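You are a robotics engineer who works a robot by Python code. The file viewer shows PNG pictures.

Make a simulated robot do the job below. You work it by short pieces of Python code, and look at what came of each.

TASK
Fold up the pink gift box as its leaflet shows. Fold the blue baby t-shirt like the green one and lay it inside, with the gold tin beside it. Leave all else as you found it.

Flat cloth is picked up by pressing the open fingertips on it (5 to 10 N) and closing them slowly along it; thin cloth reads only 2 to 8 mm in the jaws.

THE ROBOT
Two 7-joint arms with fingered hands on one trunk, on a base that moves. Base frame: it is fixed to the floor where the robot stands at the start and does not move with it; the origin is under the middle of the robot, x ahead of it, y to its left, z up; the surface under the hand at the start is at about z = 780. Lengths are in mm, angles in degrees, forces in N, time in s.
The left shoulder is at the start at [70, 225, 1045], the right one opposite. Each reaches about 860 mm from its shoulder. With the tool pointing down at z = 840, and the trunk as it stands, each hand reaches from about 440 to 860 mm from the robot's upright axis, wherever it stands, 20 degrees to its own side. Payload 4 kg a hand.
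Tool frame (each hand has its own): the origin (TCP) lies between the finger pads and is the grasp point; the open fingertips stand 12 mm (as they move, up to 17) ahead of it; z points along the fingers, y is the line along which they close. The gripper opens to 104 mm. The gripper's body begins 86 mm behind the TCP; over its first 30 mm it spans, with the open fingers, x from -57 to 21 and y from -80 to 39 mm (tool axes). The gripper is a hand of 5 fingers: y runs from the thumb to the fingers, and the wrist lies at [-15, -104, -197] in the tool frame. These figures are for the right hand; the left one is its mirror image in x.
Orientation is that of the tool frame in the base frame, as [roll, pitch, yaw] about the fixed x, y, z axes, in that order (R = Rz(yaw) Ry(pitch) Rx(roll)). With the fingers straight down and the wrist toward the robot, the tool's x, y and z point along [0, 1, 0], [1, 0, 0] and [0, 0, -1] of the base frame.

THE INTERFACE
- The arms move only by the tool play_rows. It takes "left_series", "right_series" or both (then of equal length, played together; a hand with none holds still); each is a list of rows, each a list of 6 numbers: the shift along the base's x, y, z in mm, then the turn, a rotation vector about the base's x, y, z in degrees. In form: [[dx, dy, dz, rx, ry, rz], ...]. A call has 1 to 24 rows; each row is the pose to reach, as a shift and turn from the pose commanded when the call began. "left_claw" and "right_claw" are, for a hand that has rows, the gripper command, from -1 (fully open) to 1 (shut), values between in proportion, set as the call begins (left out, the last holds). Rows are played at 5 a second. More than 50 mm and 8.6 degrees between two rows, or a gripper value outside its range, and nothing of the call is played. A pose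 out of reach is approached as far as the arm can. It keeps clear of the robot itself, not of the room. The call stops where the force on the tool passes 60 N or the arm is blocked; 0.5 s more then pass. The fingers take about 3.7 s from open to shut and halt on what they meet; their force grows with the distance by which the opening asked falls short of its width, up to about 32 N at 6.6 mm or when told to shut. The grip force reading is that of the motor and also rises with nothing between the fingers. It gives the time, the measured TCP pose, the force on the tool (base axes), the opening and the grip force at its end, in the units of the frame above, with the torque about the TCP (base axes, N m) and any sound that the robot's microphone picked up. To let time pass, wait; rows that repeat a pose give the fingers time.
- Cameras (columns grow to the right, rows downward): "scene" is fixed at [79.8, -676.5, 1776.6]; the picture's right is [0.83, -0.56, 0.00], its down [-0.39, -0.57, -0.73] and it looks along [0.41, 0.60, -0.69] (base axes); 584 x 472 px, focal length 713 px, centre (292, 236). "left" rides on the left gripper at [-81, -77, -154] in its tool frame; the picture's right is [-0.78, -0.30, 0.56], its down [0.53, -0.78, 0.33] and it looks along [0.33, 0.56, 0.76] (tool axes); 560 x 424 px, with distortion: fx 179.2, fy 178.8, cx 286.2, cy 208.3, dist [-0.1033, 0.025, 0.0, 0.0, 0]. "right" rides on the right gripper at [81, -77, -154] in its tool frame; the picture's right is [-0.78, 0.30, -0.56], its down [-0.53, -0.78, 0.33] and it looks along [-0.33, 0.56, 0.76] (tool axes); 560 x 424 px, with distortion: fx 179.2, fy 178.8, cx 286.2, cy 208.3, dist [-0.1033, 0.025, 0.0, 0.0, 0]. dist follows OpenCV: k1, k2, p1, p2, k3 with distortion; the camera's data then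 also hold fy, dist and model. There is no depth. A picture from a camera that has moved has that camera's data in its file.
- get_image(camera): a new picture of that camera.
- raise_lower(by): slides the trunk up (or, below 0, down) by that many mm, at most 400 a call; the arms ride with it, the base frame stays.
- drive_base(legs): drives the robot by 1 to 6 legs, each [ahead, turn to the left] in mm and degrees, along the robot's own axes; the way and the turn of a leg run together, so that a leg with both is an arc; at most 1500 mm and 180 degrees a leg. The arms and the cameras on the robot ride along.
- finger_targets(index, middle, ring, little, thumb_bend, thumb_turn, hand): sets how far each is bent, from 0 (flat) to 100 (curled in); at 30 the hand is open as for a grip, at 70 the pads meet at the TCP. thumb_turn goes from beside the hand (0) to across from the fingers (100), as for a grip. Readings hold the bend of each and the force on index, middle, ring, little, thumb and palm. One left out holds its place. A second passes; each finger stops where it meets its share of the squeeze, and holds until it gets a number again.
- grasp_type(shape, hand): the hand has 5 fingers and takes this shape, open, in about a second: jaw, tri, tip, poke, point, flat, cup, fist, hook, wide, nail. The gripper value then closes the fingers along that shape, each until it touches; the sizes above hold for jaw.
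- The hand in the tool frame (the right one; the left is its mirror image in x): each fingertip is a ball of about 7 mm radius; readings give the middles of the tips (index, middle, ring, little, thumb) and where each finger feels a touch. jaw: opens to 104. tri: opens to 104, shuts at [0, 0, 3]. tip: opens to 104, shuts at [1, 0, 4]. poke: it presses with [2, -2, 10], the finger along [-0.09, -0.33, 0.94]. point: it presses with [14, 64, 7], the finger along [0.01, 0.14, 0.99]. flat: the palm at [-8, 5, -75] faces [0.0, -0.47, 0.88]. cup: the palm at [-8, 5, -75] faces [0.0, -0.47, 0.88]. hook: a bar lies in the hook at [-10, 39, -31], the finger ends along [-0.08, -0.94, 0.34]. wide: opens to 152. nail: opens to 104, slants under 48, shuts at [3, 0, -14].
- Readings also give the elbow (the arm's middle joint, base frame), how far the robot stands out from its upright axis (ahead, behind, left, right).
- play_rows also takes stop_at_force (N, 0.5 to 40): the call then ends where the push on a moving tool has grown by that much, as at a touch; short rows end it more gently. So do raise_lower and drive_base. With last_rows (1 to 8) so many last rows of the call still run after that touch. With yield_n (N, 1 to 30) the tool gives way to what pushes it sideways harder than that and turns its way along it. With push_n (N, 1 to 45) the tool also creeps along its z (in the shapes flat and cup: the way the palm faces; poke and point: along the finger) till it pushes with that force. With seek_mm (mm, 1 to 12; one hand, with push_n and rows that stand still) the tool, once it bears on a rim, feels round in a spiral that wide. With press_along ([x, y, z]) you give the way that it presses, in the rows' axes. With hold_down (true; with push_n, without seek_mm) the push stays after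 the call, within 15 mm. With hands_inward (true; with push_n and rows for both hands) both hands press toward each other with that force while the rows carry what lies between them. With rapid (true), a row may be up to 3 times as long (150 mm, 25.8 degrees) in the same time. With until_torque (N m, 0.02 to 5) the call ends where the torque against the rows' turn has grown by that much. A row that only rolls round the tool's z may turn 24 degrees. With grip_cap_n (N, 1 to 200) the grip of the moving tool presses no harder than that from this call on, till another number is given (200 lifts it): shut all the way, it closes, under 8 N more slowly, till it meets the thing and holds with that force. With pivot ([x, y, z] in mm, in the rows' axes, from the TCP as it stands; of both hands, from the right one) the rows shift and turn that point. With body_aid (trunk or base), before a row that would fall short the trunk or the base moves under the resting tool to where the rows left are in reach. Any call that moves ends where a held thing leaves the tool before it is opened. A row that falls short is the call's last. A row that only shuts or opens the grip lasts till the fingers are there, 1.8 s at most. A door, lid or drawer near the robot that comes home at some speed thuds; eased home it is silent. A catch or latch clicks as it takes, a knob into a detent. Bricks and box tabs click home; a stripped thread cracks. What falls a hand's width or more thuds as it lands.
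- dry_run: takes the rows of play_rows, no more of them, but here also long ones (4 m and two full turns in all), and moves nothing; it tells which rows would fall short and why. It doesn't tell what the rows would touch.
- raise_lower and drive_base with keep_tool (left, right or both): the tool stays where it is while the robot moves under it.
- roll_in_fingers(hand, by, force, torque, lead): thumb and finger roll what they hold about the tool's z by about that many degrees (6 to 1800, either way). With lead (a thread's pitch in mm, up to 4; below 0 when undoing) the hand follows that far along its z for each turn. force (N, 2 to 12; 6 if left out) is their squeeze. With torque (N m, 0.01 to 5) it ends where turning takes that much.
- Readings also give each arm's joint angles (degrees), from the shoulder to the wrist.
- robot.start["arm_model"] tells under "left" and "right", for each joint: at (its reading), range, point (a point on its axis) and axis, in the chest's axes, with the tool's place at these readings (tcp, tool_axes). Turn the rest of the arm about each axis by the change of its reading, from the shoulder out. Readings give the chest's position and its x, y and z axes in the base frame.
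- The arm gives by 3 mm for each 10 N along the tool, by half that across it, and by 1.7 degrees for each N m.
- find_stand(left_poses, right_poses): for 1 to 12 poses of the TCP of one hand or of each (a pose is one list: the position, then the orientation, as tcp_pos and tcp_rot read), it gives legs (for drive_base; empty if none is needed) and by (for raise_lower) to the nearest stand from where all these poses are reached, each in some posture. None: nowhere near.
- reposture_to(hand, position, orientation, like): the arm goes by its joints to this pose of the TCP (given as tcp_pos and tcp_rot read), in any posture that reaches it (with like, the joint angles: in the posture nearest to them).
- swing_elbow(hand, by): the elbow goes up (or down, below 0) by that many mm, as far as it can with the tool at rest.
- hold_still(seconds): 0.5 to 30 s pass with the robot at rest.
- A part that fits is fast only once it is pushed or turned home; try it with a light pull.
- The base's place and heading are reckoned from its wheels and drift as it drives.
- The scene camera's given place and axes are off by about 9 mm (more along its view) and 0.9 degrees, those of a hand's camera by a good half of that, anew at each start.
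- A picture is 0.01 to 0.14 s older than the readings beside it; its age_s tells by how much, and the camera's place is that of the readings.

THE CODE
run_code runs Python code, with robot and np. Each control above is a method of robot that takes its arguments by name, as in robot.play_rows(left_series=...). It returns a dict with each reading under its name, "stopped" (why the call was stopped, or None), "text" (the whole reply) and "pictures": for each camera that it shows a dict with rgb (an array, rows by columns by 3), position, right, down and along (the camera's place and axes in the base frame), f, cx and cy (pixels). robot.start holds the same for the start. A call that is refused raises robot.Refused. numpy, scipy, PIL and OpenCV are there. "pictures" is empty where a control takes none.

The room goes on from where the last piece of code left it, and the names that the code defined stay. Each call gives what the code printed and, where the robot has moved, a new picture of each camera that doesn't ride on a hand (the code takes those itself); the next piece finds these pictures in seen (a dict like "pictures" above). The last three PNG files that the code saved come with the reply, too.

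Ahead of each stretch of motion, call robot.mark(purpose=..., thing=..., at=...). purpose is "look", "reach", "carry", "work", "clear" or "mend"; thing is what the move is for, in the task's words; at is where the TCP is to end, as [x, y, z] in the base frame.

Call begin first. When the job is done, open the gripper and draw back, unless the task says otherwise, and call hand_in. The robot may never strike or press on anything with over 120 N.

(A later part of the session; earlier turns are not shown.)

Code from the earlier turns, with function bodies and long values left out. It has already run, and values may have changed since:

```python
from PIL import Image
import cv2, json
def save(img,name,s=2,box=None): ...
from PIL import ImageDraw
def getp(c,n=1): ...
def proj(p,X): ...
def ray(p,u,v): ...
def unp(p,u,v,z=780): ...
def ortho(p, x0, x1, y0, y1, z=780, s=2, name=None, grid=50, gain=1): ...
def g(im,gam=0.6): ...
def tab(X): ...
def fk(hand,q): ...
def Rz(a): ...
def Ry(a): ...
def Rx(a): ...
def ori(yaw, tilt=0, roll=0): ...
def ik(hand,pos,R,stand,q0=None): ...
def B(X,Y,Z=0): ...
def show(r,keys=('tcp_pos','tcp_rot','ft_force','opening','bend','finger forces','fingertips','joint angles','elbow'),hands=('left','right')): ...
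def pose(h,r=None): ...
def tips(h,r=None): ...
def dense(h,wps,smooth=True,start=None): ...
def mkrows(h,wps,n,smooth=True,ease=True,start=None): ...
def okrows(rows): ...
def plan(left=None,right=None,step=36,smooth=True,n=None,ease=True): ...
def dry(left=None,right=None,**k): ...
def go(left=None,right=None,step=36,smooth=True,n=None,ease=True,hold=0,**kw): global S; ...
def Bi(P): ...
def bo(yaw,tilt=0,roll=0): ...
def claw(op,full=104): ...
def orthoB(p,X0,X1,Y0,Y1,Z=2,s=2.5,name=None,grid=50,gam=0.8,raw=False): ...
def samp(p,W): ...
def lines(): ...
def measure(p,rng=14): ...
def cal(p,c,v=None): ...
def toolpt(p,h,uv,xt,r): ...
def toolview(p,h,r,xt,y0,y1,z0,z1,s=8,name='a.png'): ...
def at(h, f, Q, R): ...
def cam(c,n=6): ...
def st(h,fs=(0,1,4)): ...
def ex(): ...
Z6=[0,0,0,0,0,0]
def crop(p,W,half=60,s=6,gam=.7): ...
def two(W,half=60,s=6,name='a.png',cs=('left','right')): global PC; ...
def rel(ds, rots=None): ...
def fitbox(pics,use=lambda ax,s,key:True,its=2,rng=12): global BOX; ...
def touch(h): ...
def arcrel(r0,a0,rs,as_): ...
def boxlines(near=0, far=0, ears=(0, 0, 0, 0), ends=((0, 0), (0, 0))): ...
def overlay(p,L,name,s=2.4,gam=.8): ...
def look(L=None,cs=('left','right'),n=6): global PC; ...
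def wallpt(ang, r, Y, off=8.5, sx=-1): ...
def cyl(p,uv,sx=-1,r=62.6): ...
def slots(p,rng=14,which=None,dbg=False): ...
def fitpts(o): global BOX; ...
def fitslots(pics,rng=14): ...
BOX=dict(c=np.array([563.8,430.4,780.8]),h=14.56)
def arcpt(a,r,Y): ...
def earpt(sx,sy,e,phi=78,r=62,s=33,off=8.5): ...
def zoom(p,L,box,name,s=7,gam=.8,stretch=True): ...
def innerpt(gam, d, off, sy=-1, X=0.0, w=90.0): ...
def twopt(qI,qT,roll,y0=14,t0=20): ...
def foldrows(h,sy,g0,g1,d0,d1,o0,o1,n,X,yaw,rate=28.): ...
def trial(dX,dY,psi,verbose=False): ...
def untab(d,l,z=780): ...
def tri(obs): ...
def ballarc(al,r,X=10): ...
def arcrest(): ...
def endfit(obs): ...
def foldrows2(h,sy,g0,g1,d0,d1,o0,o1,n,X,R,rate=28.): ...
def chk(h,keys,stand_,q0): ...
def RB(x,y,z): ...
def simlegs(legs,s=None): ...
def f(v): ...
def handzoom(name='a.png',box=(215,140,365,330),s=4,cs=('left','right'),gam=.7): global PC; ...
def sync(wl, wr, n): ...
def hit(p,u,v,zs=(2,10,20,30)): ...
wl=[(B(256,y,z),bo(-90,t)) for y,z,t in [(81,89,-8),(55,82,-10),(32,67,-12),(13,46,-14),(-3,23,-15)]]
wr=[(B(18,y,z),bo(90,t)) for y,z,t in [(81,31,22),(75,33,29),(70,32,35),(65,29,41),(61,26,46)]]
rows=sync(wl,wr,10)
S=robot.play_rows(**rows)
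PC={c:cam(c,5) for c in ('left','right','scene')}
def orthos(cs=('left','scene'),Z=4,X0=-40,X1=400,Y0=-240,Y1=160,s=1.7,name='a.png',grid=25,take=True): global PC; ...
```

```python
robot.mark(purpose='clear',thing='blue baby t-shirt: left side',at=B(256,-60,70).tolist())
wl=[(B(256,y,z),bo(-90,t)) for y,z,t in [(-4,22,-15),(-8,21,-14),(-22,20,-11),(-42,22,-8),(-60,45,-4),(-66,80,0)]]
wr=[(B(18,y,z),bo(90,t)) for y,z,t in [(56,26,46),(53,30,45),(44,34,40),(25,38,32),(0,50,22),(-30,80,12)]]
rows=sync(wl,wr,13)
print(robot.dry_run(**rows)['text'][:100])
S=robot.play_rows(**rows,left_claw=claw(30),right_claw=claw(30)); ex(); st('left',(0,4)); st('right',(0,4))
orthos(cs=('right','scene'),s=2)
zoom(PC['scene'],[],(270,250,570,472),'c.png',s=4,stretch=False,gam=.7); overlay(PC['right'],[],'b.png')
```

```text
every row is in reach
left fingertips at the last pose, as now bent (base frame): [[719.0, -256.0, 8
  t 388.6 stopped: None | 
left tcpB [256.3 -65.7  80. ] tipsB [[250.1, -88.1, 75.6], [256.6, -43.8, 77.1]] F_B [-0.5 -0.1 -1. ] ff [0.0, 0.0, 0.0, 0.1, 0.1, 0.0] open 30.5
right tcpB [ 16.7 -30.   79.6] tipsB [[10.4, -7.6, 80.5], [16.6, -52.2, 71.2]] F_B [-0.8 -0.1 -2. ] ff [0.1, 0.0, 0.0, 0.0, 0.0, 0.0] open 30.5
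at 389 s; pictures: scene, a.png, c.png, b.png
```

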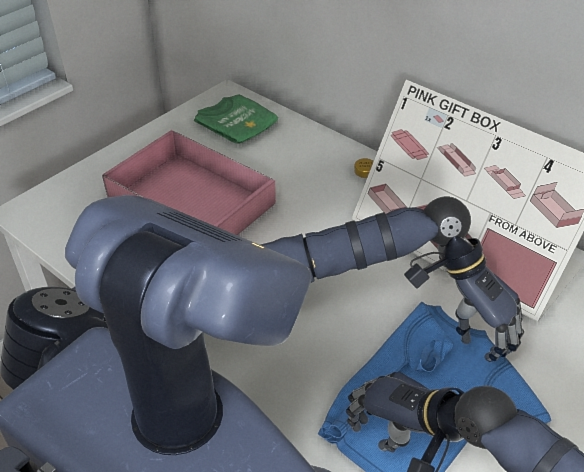

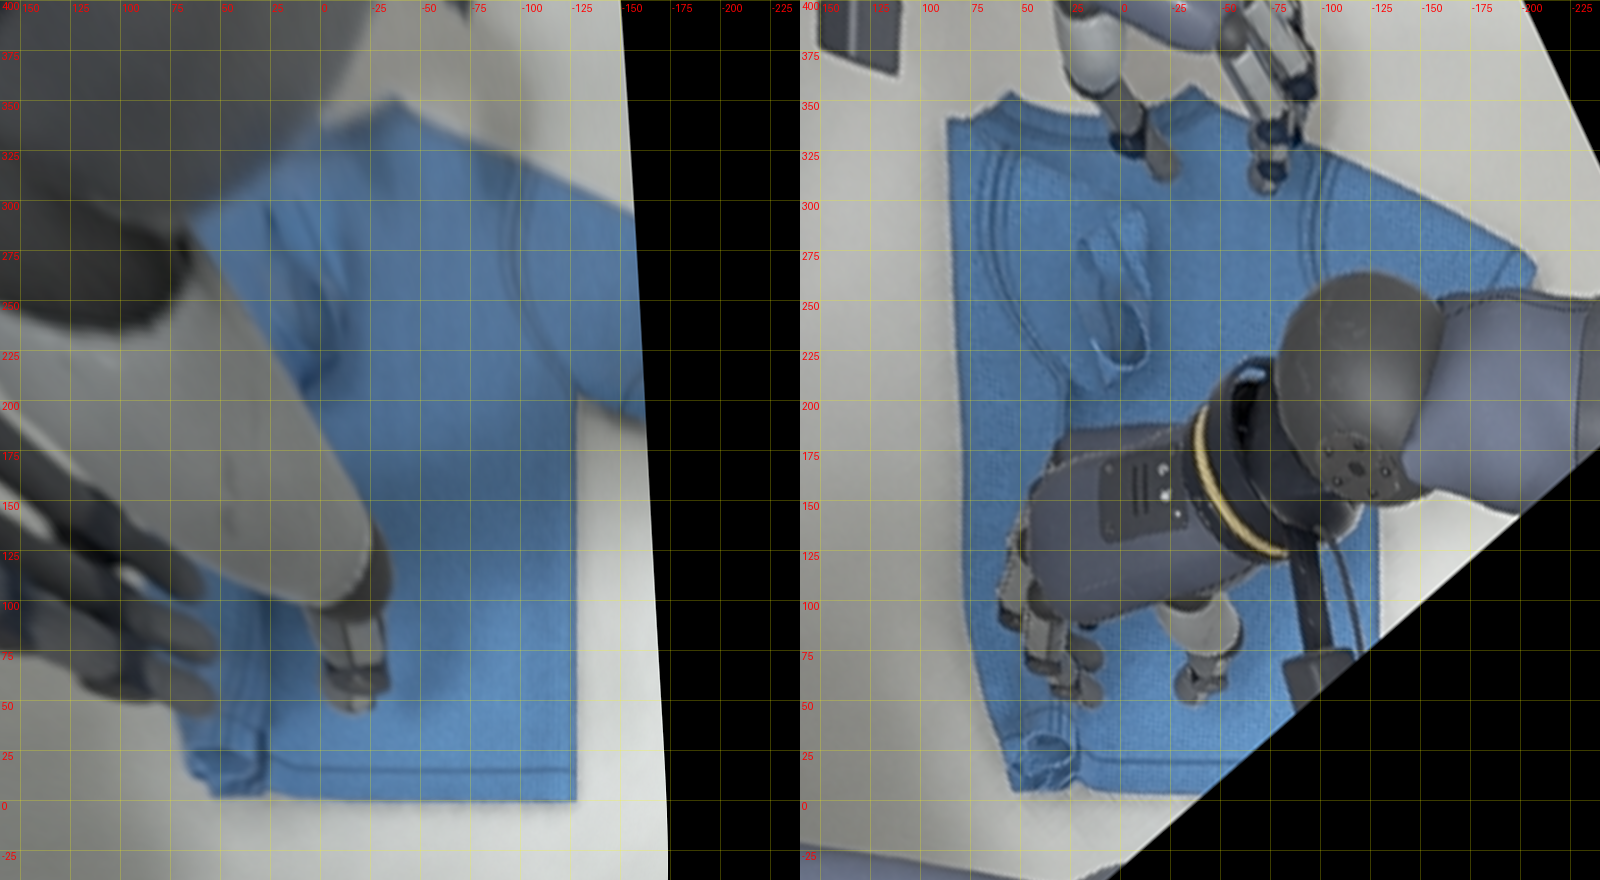

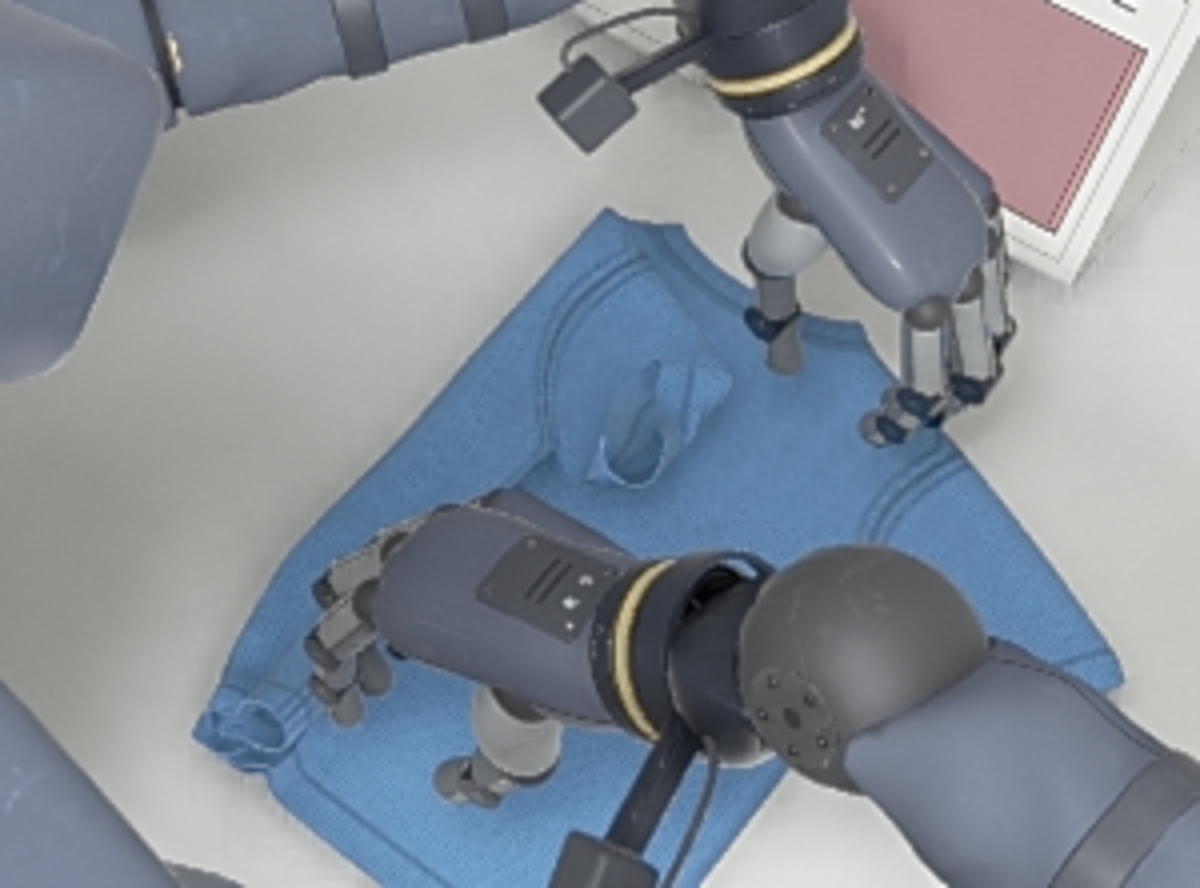

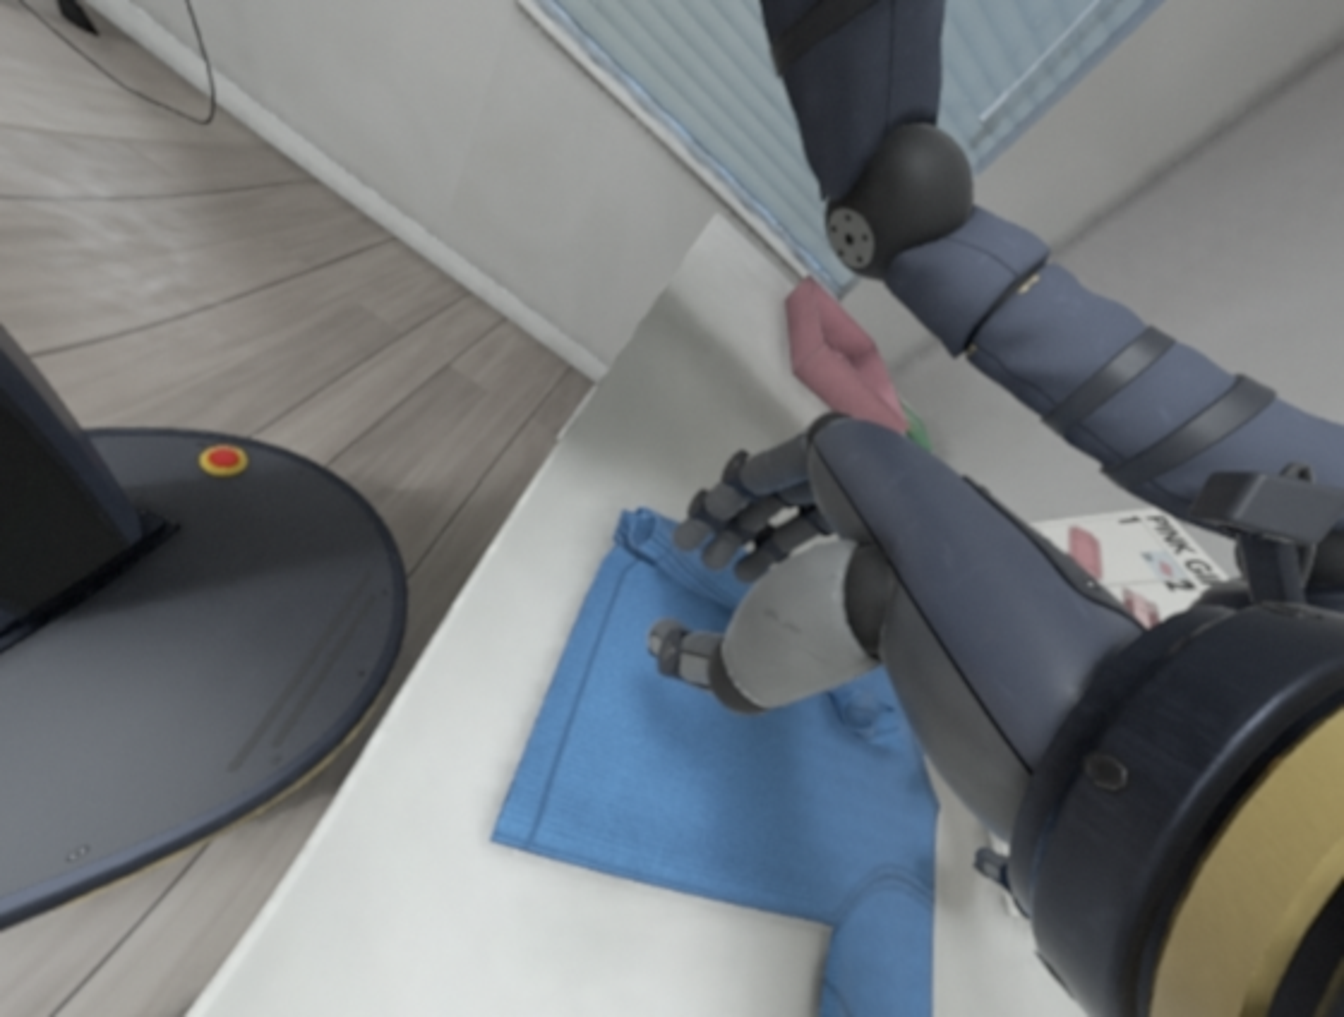

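```python
PC={c:cam(c,10) for c in ('left','right','scene')}
def cropat(c,Q,half,s,gam=.75,stretch=True,marks=()):
    p=PC[c]; u,v=proj(p,B(*Q)); x0,y0=int(u-half),int(v-half)
    a=cv2.getRectSubPix(np.asarray(p['rgb'],np.float32),(2*half,2*half),(x0+half-.5,y0+half-.5))
    if stretch:
        l=a[...,2]; lo,hi=np.percentile(l,1),np.percentile(l,90); a=(a-lo*0.7)/(hi-lo*0.7)*230+10
    im=Image.fromarray(g(np.clip(a,0,255),gam).astype(np.uint8)).resize((2*half*s,2*half*s),Image.BICUBIC); dr=ImageDraw.Draw(im)
    for m in marks:
        uu,vv=(proj(p,B(*m))-[x0,y0])*s; dr.ellipse([uu-4,vv-4,uu+4,vv+4],outline=(255,0,0))
    CR[c]=(x0,y0,s); print(c,'crop origin',x0,y0,'scale',s); return im
CR={}
def row(ims,name):
    o=Image.new('RGB',(sum(i.width for i in ims),max(i.height for i in ims))); x=0
    for i in ims: o.paste(i,(x,0)); x+=i.width
    o.save(name)
overlay(PC['left'],[],'c.png')
row([cropat('scene',(255,5,12),32,11),cropat('left',(255,5,12),50,7)],'a.png')
row([cropat('scene',(15,42,10),22,16),cropat('right',(15,42,10),25,14)],'b.png')
```

```text
scene crop origin 401 318 scale 11
left crop origin 286 255 scale 7
scene crop origin 306 409 scale 16
right crop origin 241 195 scale 14
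at 389 s; pictures: c.png, a.png, b.png
```

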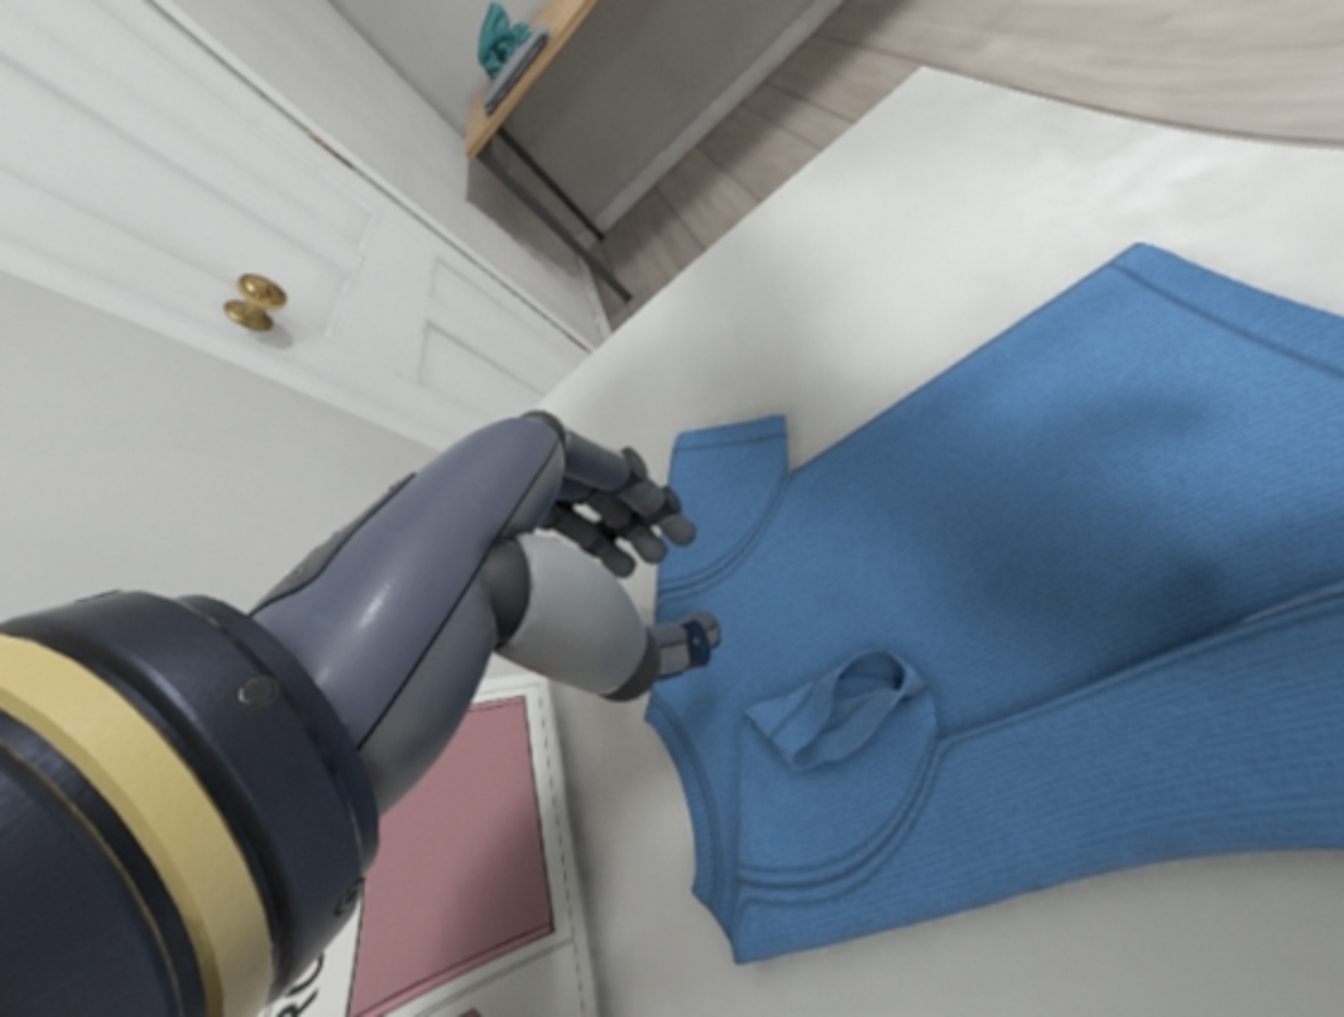

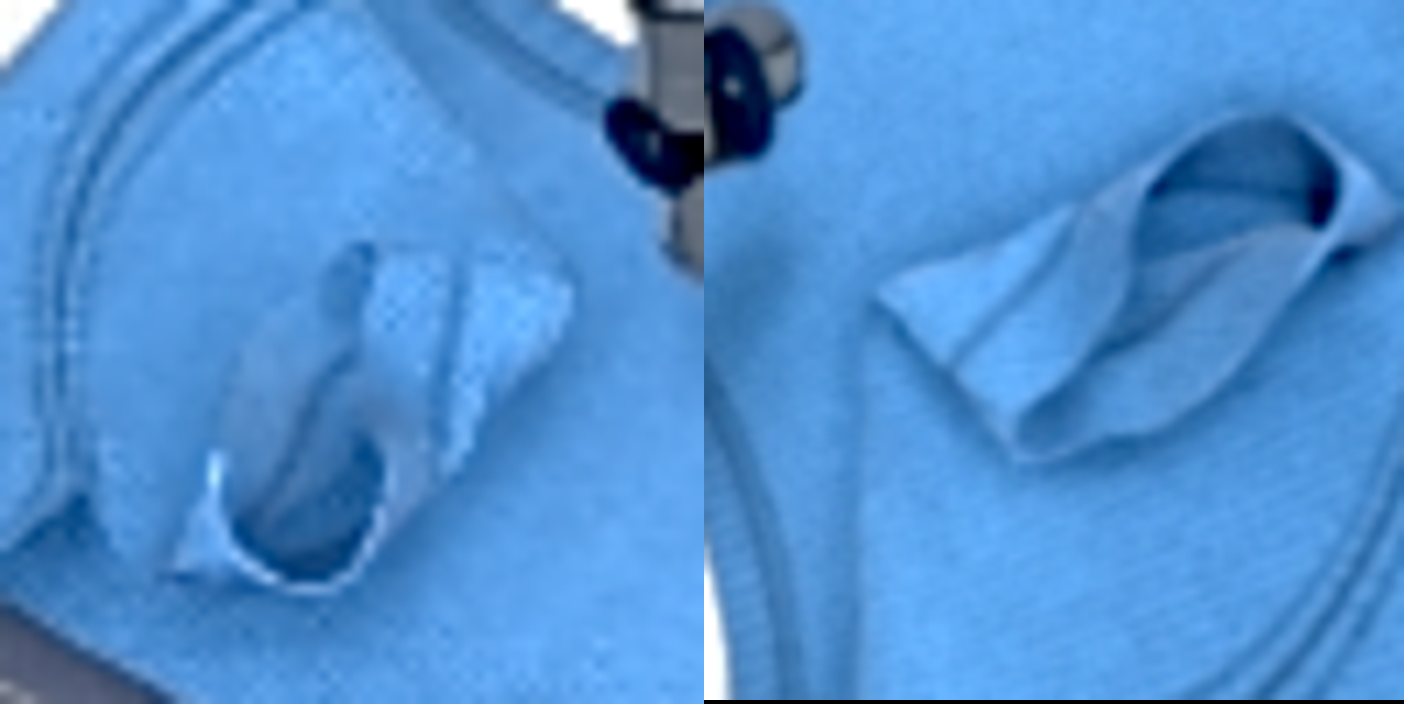

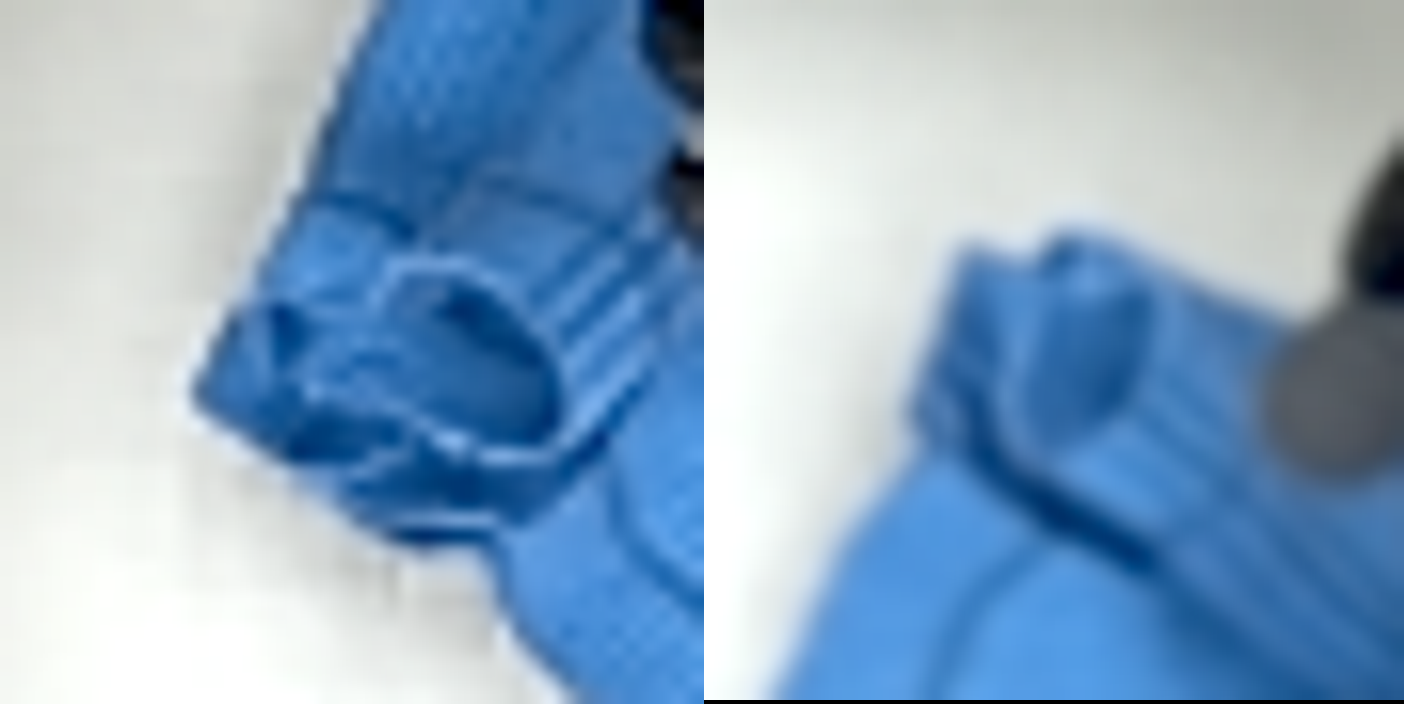

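```python
def tri2(obs,off=(-4.,-1.,0)):
    o=[]
    for c,org,s,u,v in obs:
        p=dict(PC[c])
        if c=='scene': p['position']=np.array(p['position'])+Rz(BOX['h'])@np.array(off)
        o.append((p,org[0]+u/s,org[1]+v/s))
    X,e=tri(o); return Bi(X).round(1),[float(a) for a in e]
sc=('scene',(401,318),11); lf=('left',(286,255),7)
for nm,a,b in [('tip',(362,248),(316,455)),('foldback corner',(574,290),(171,297)),('rim right',(335,585),(566,112)),('underarm',(170,570),(700,215)),('rim near',(215,460),(610,265))]:
    print(nm,tri2([(*sc,*a),(*lf,*b)]))
sc=('scene',(306,409),16); rt=('right',(241,195),14)
for nm,a,b in [('seam at hem',(552,440),(385,435)),('corner',(195,395),(262,240)),('rim top',(420,262),(440,280)),('seam x stitch',(640,250),(520,495))]:
    print(nm,tri2([(*sc,*a),(*rt,*b)]))
```

```text
tip (array([268.1,  16. ,  12.6]), [0.7, 0.7])
foldback corner (array([281.9, -14.4,  14.2]), [0.4, 0.4])
rim right (array([207.6, -16.5,  15.8]), [2.2, 2.2])
underarm (array([197.4,   4.7,  11.4]), [1.3, 1.3])
rim near (array([210.2,   6.5,  24.3]), [0.9, 0.9])
seam at hem (array([ 7.3, 13.3, 34.3]), [2.3, 2.3])
corner (array([-0.3, 51.4,  7.1]), [0.4, 0.4])
rim top (array([ 9.5, 32.9, 37.2]), [0.4, 0.4])
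seam x stitch (array([27.5, 20.2, 31. ]), [0.5, 0.5])
at 389 s; pictures: none, as the robot has not moved
```

```python
wl=[(B(250,0,62),bo(-90,2)),(B(247,33,42),bo(-90,3)),(B(247,35,20),bo(-90,3))]
wr=[(B(20,-70,65),bo(90,6)),(B(22,-98,32),bo(90,0))]
dry(left=wl,right=wr,step=20)
robot.mark(purpose='mend',thing='blue baby t-shirt: left cuff',at=B(247,0,13).tolist())
go(left=wl,right=wr,step=20,left_claw=claw(35),right_claw=claw(14)); ex(); st('left',(0,1,2,4))
S=robot.play_rows(left_series=[Z6]*4,push_n=4.5); ex(); st('left',(0,1,2,4))
n=13
S=robot.play_rows(left_series=rel([(0,-34.5*min(1,k/12.4),0) for k in range(1,n+1)],[(1.7*k/n,0,0) for k in range(1,n+1)]),left_claw=-1); ex(); st('left',(0,1,2,4))
orthos(cs=('left','scene'),s=2); overlay(PC['left'],[],'b.png')
```

```text
dry 7 every row is in reach
left fingertips at the last pose, as now bent (base frame): [[689.0, -180.0, 798.0], [706.0, -175.0, 798.0], [722.0, -171.0, 802.0], [737.0, -170.0, 814.0], [684.0, -134.0, 796.0]]
right fingertips at the last pose, as now bent (base frame): [[493.0, -320.0, 808.0], [510.0, -316.0, 808.0], [525.0, -311.0, 812.0], [540.0, -306.0, 824.0], [510.0, -362.0, 809.0]]
  t 390.6 stopped: None | 
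left tcpB [246.5  35.   19.9] tipsB [[239.9, 9.7, 16.8], [256.9, 11.3, 17.5], [274.6, 9.9, 21.0], [247.0, 59.5, 15.1]] F_B [-0.2  1.5  0.6] ff [0.0, 0.1, 0.1, 0.0, 0.0, 0.0] open 34.5
  t 391.9 stopped: None | 
left tcpB [246.9  34.7  16.3] tipsB [[240.3, 9.3, 13.2], [258.1, 10.1, 14.0], [275.0, 9.6, 17.5], [247.5, 59.2, 11.5]] F_B [-0.8  0.3  4.1] ff [0.0, 0.0, 0.0, 0.0, 0.0, 0.0] open 34.5
  t 394.6 stopped: None | 
left tcpB [246.7  -0.4  15.7] tipsB [[240.3, -59.4, 13.3], [258.4, -59.0, 12.9], [275.5, -58.9, 16.0], [246.4, 57.4, 12.8]] F_B [-0.6  2.4  0.4] ff [0.0, 0.1, 0.0, 0.0, 0.0, 0.1] open 95.0
at 396 s; pictures: scene, a.png, b.png
```

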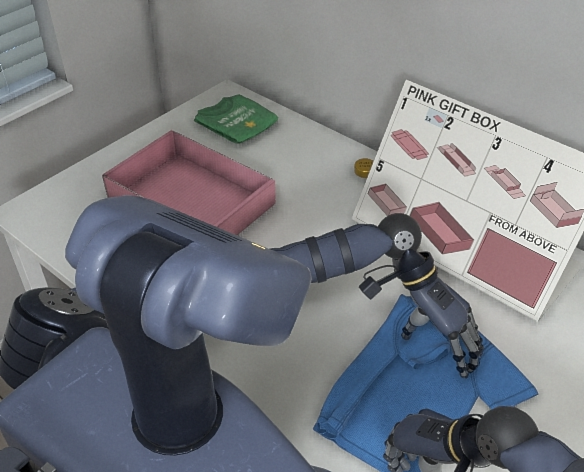

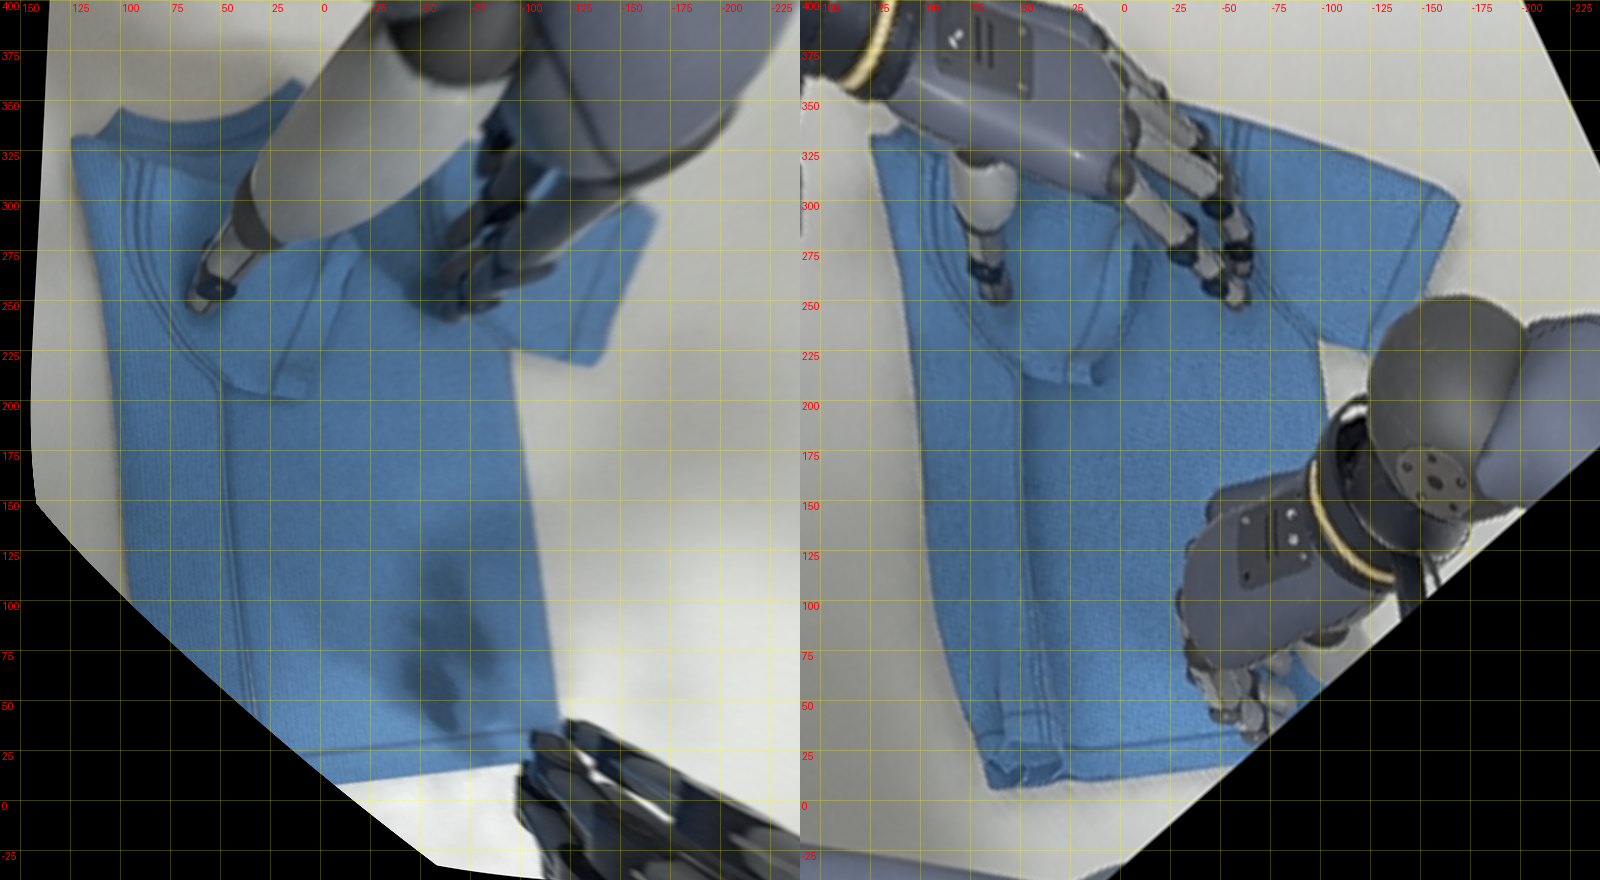

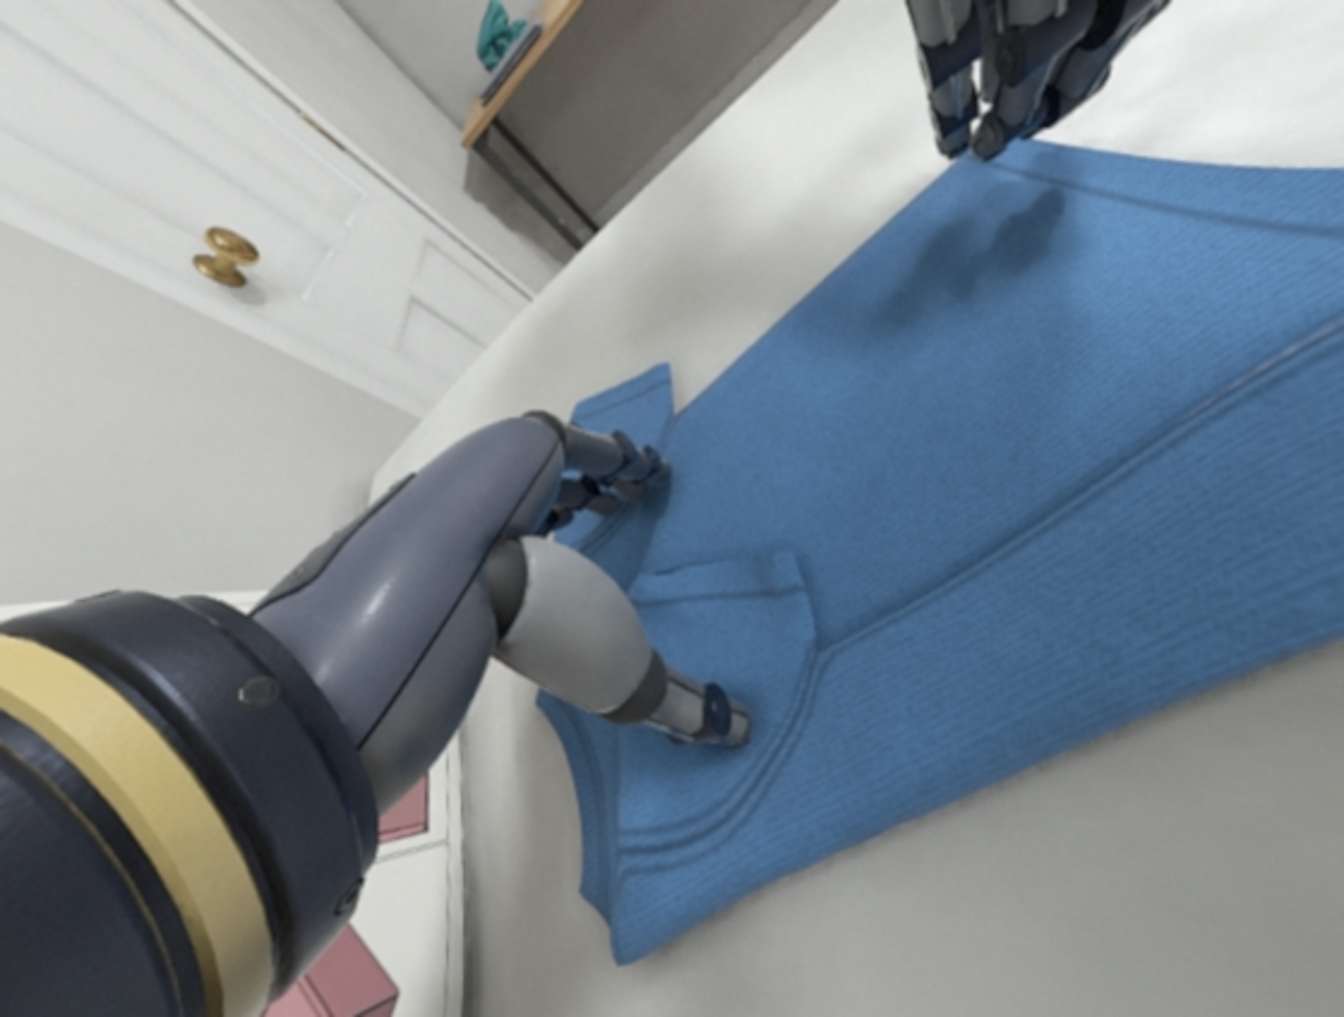

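```python
SH=dict(c=B(4,14,0),h=BOX['h']+6.8); BOX.update(SH)
robot.mark(purpose='mend',thing='blue baby t-shirt: left hem corner',at=B(15,20,32).tolist())
wl=[(B(244,-30,45),bo(-94,1)),(B(150,10,85),bo(-92,0)),(B(40,35,85),bo(-90,0))]
wr=[(B(24,-108,30),bo(90,0))]
dry(left=wl,right=wr)
go(left=wl,right=wr,step=26,left_claw=claw(30)); ex(); st('left',(0,1,2,4)); st('right',(0,1,2,4))
PC={c:cam(c,8) for c in ('left','right','scene')}
orthos(cs=('left','right','scene'),s=1.4,take=False)
row([cropat('scene',(10,35,18),25,10),cropat('right',(10,35,18),32,8),cropat('left',(10,35,18),42,6)],'b.png')
```

```text
dry 8 every row is in reach
left fingertips at the last pose, as now bent (base frame): [[499.0, -246.0, 862.0], [515.0, -240.0, 861.0], [531.0, -234.0, 864.0], [544.0, -226.0, 883.0], [463.0, -134.0, 864.0]]
right fingertips at the last pose, as now bent (base frame): [[509.0, -318.0, 806.0], [525.0, -311.0, 806.0], [540.0, -306.0, 810.0], [554.0, -297.0, 822.0], [525.0, -342.0, 807.0]]
  t 399.0 stopped: None | 
left tcpB [39.9 35.4 84.5] tipsB [[34.4, 13.1, 81.4], [51.2, 13.9, 81.1], [67.4, 13.6, 82.7], [40.2, 58.5, 82.1]] F_B [ 0.1  0.6 -0.1] ff [0.0, 0.1, 0.0, 0.0, 0.0, 0.0] open 30.5
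right tcpB [  24.  -108.2   29.6] tipsB [[18.0, -94.7, 26.2], [35.1, -94.6, 25.5], [50.7, -94.3, 29.6], [23.9, -123.3, 26.6]] F_B [-0.1 -1.6 -1.3] ff [0.0, 0.0, 0.0, 0.1, 0.0, 0.0] open 13.5
scene crop origin 297 402 scale 10
right crop origin 272 124 scale 8
left crop origin 289 197 scale 6
at 399 s; pictures: scene, a.png, b.png
```

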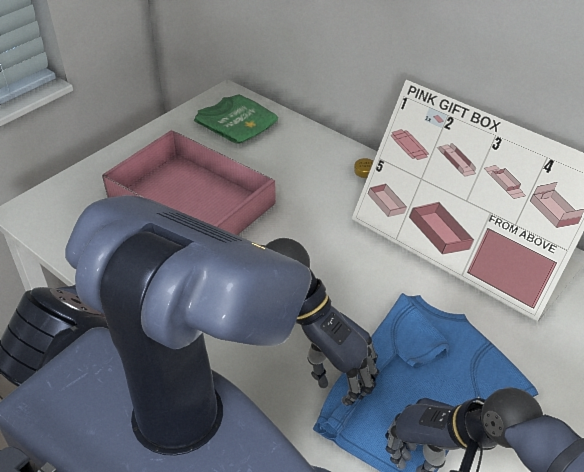

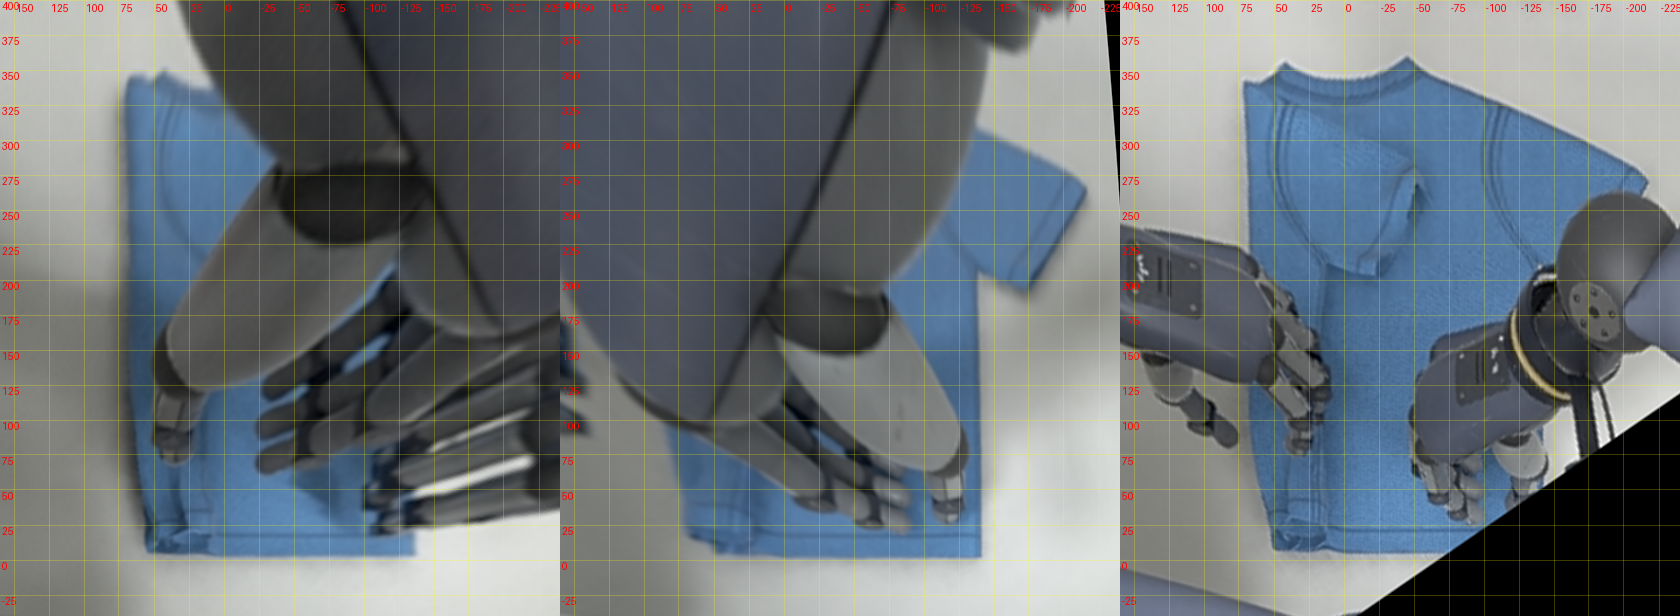

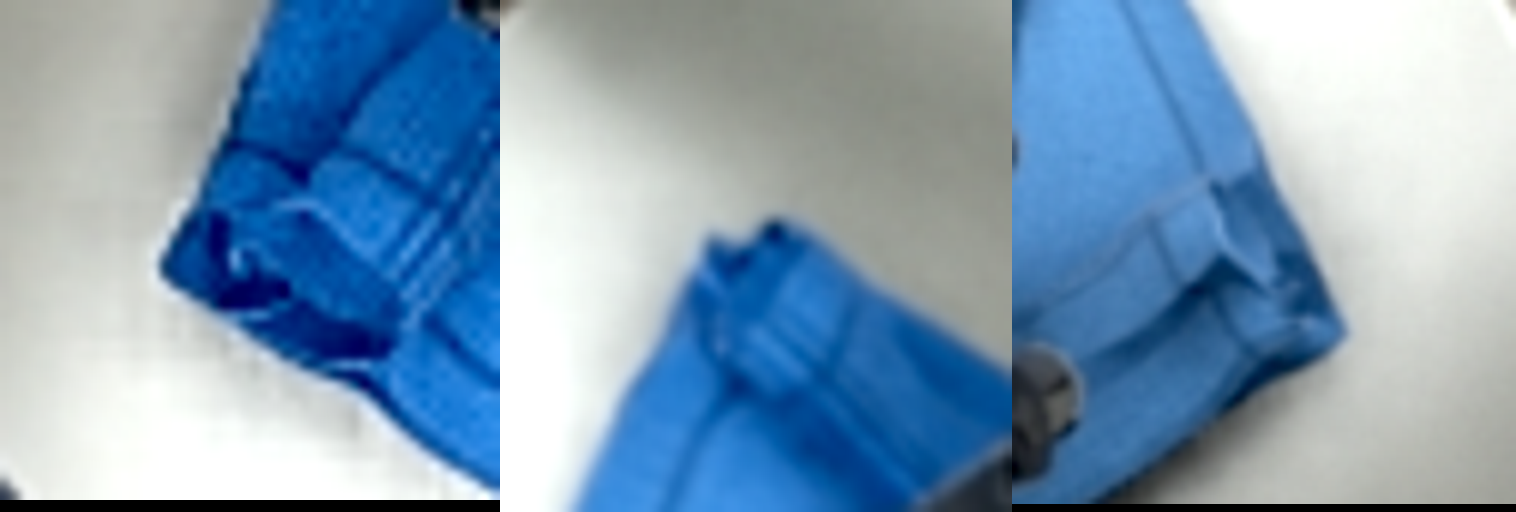

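```python
sc=('scene',(297,402),10); rt=('right',(272,124),8); lf=('left',(289,197),6)
for nm,a,b,c in [('seam at hem',(392,285),(262,315),(203,190)),('seam x stitch',(447,207),(325,372),(140,212)),('peak',(295,205),(275,222),(213,250)),('corner',(160,268),(212,238),(335,330))]:
    print(nm,tri2([(*sc,*a),(*rt,*b),(*lf,*c)]),tri2([(*rt,*b),(*lf,*c)]))
```

```text
seam at hem (array([13.3, 16. , 20.3]), [2.9, 1.8, 1.7]) (array([13.2, 18.1, 20.9]), [0.0, 0.0])
seam x stitch (array([28.4, 14.4, 22. ]), [1.7, 0.9, 1.1]) (array([28.1, 15.5, 22.1]), [0.2, 0.2])
peak (array([11.4, 32.7, 27.4]), [2.4, 5.1, 3.7]) (array([10.8, 34.3, 27.3]), [4.2, 4.2])
corner (array([ 5.8, 52. ,  0.5]), [1.3, 0.7, 0.9]) (array([ 5.7, 52.8,  0.7]), [0.2, 0.2])
at 399 s; pictures: none, as the robot has not moved
```

```python
orthos(cs=('scene','left','right'),X0=-40,X1=400,Y0=-240,Y1=120,s=1.5,name='a.png')
row([cropat('left',(20,25,15),60,5),cropat('right',(20,25,15),60,5),cropat('scene',(20,25,15),40,7)],'b.png')
save(PC['scene']['rgb'],'c.png',2)
```

```text
left crop origin 262 176 scale 5
right crop origin 246 105 scale 5
scene crop origin 290 387 scale 7
at 399 s; pictures: a.png, b.png, c.png
```

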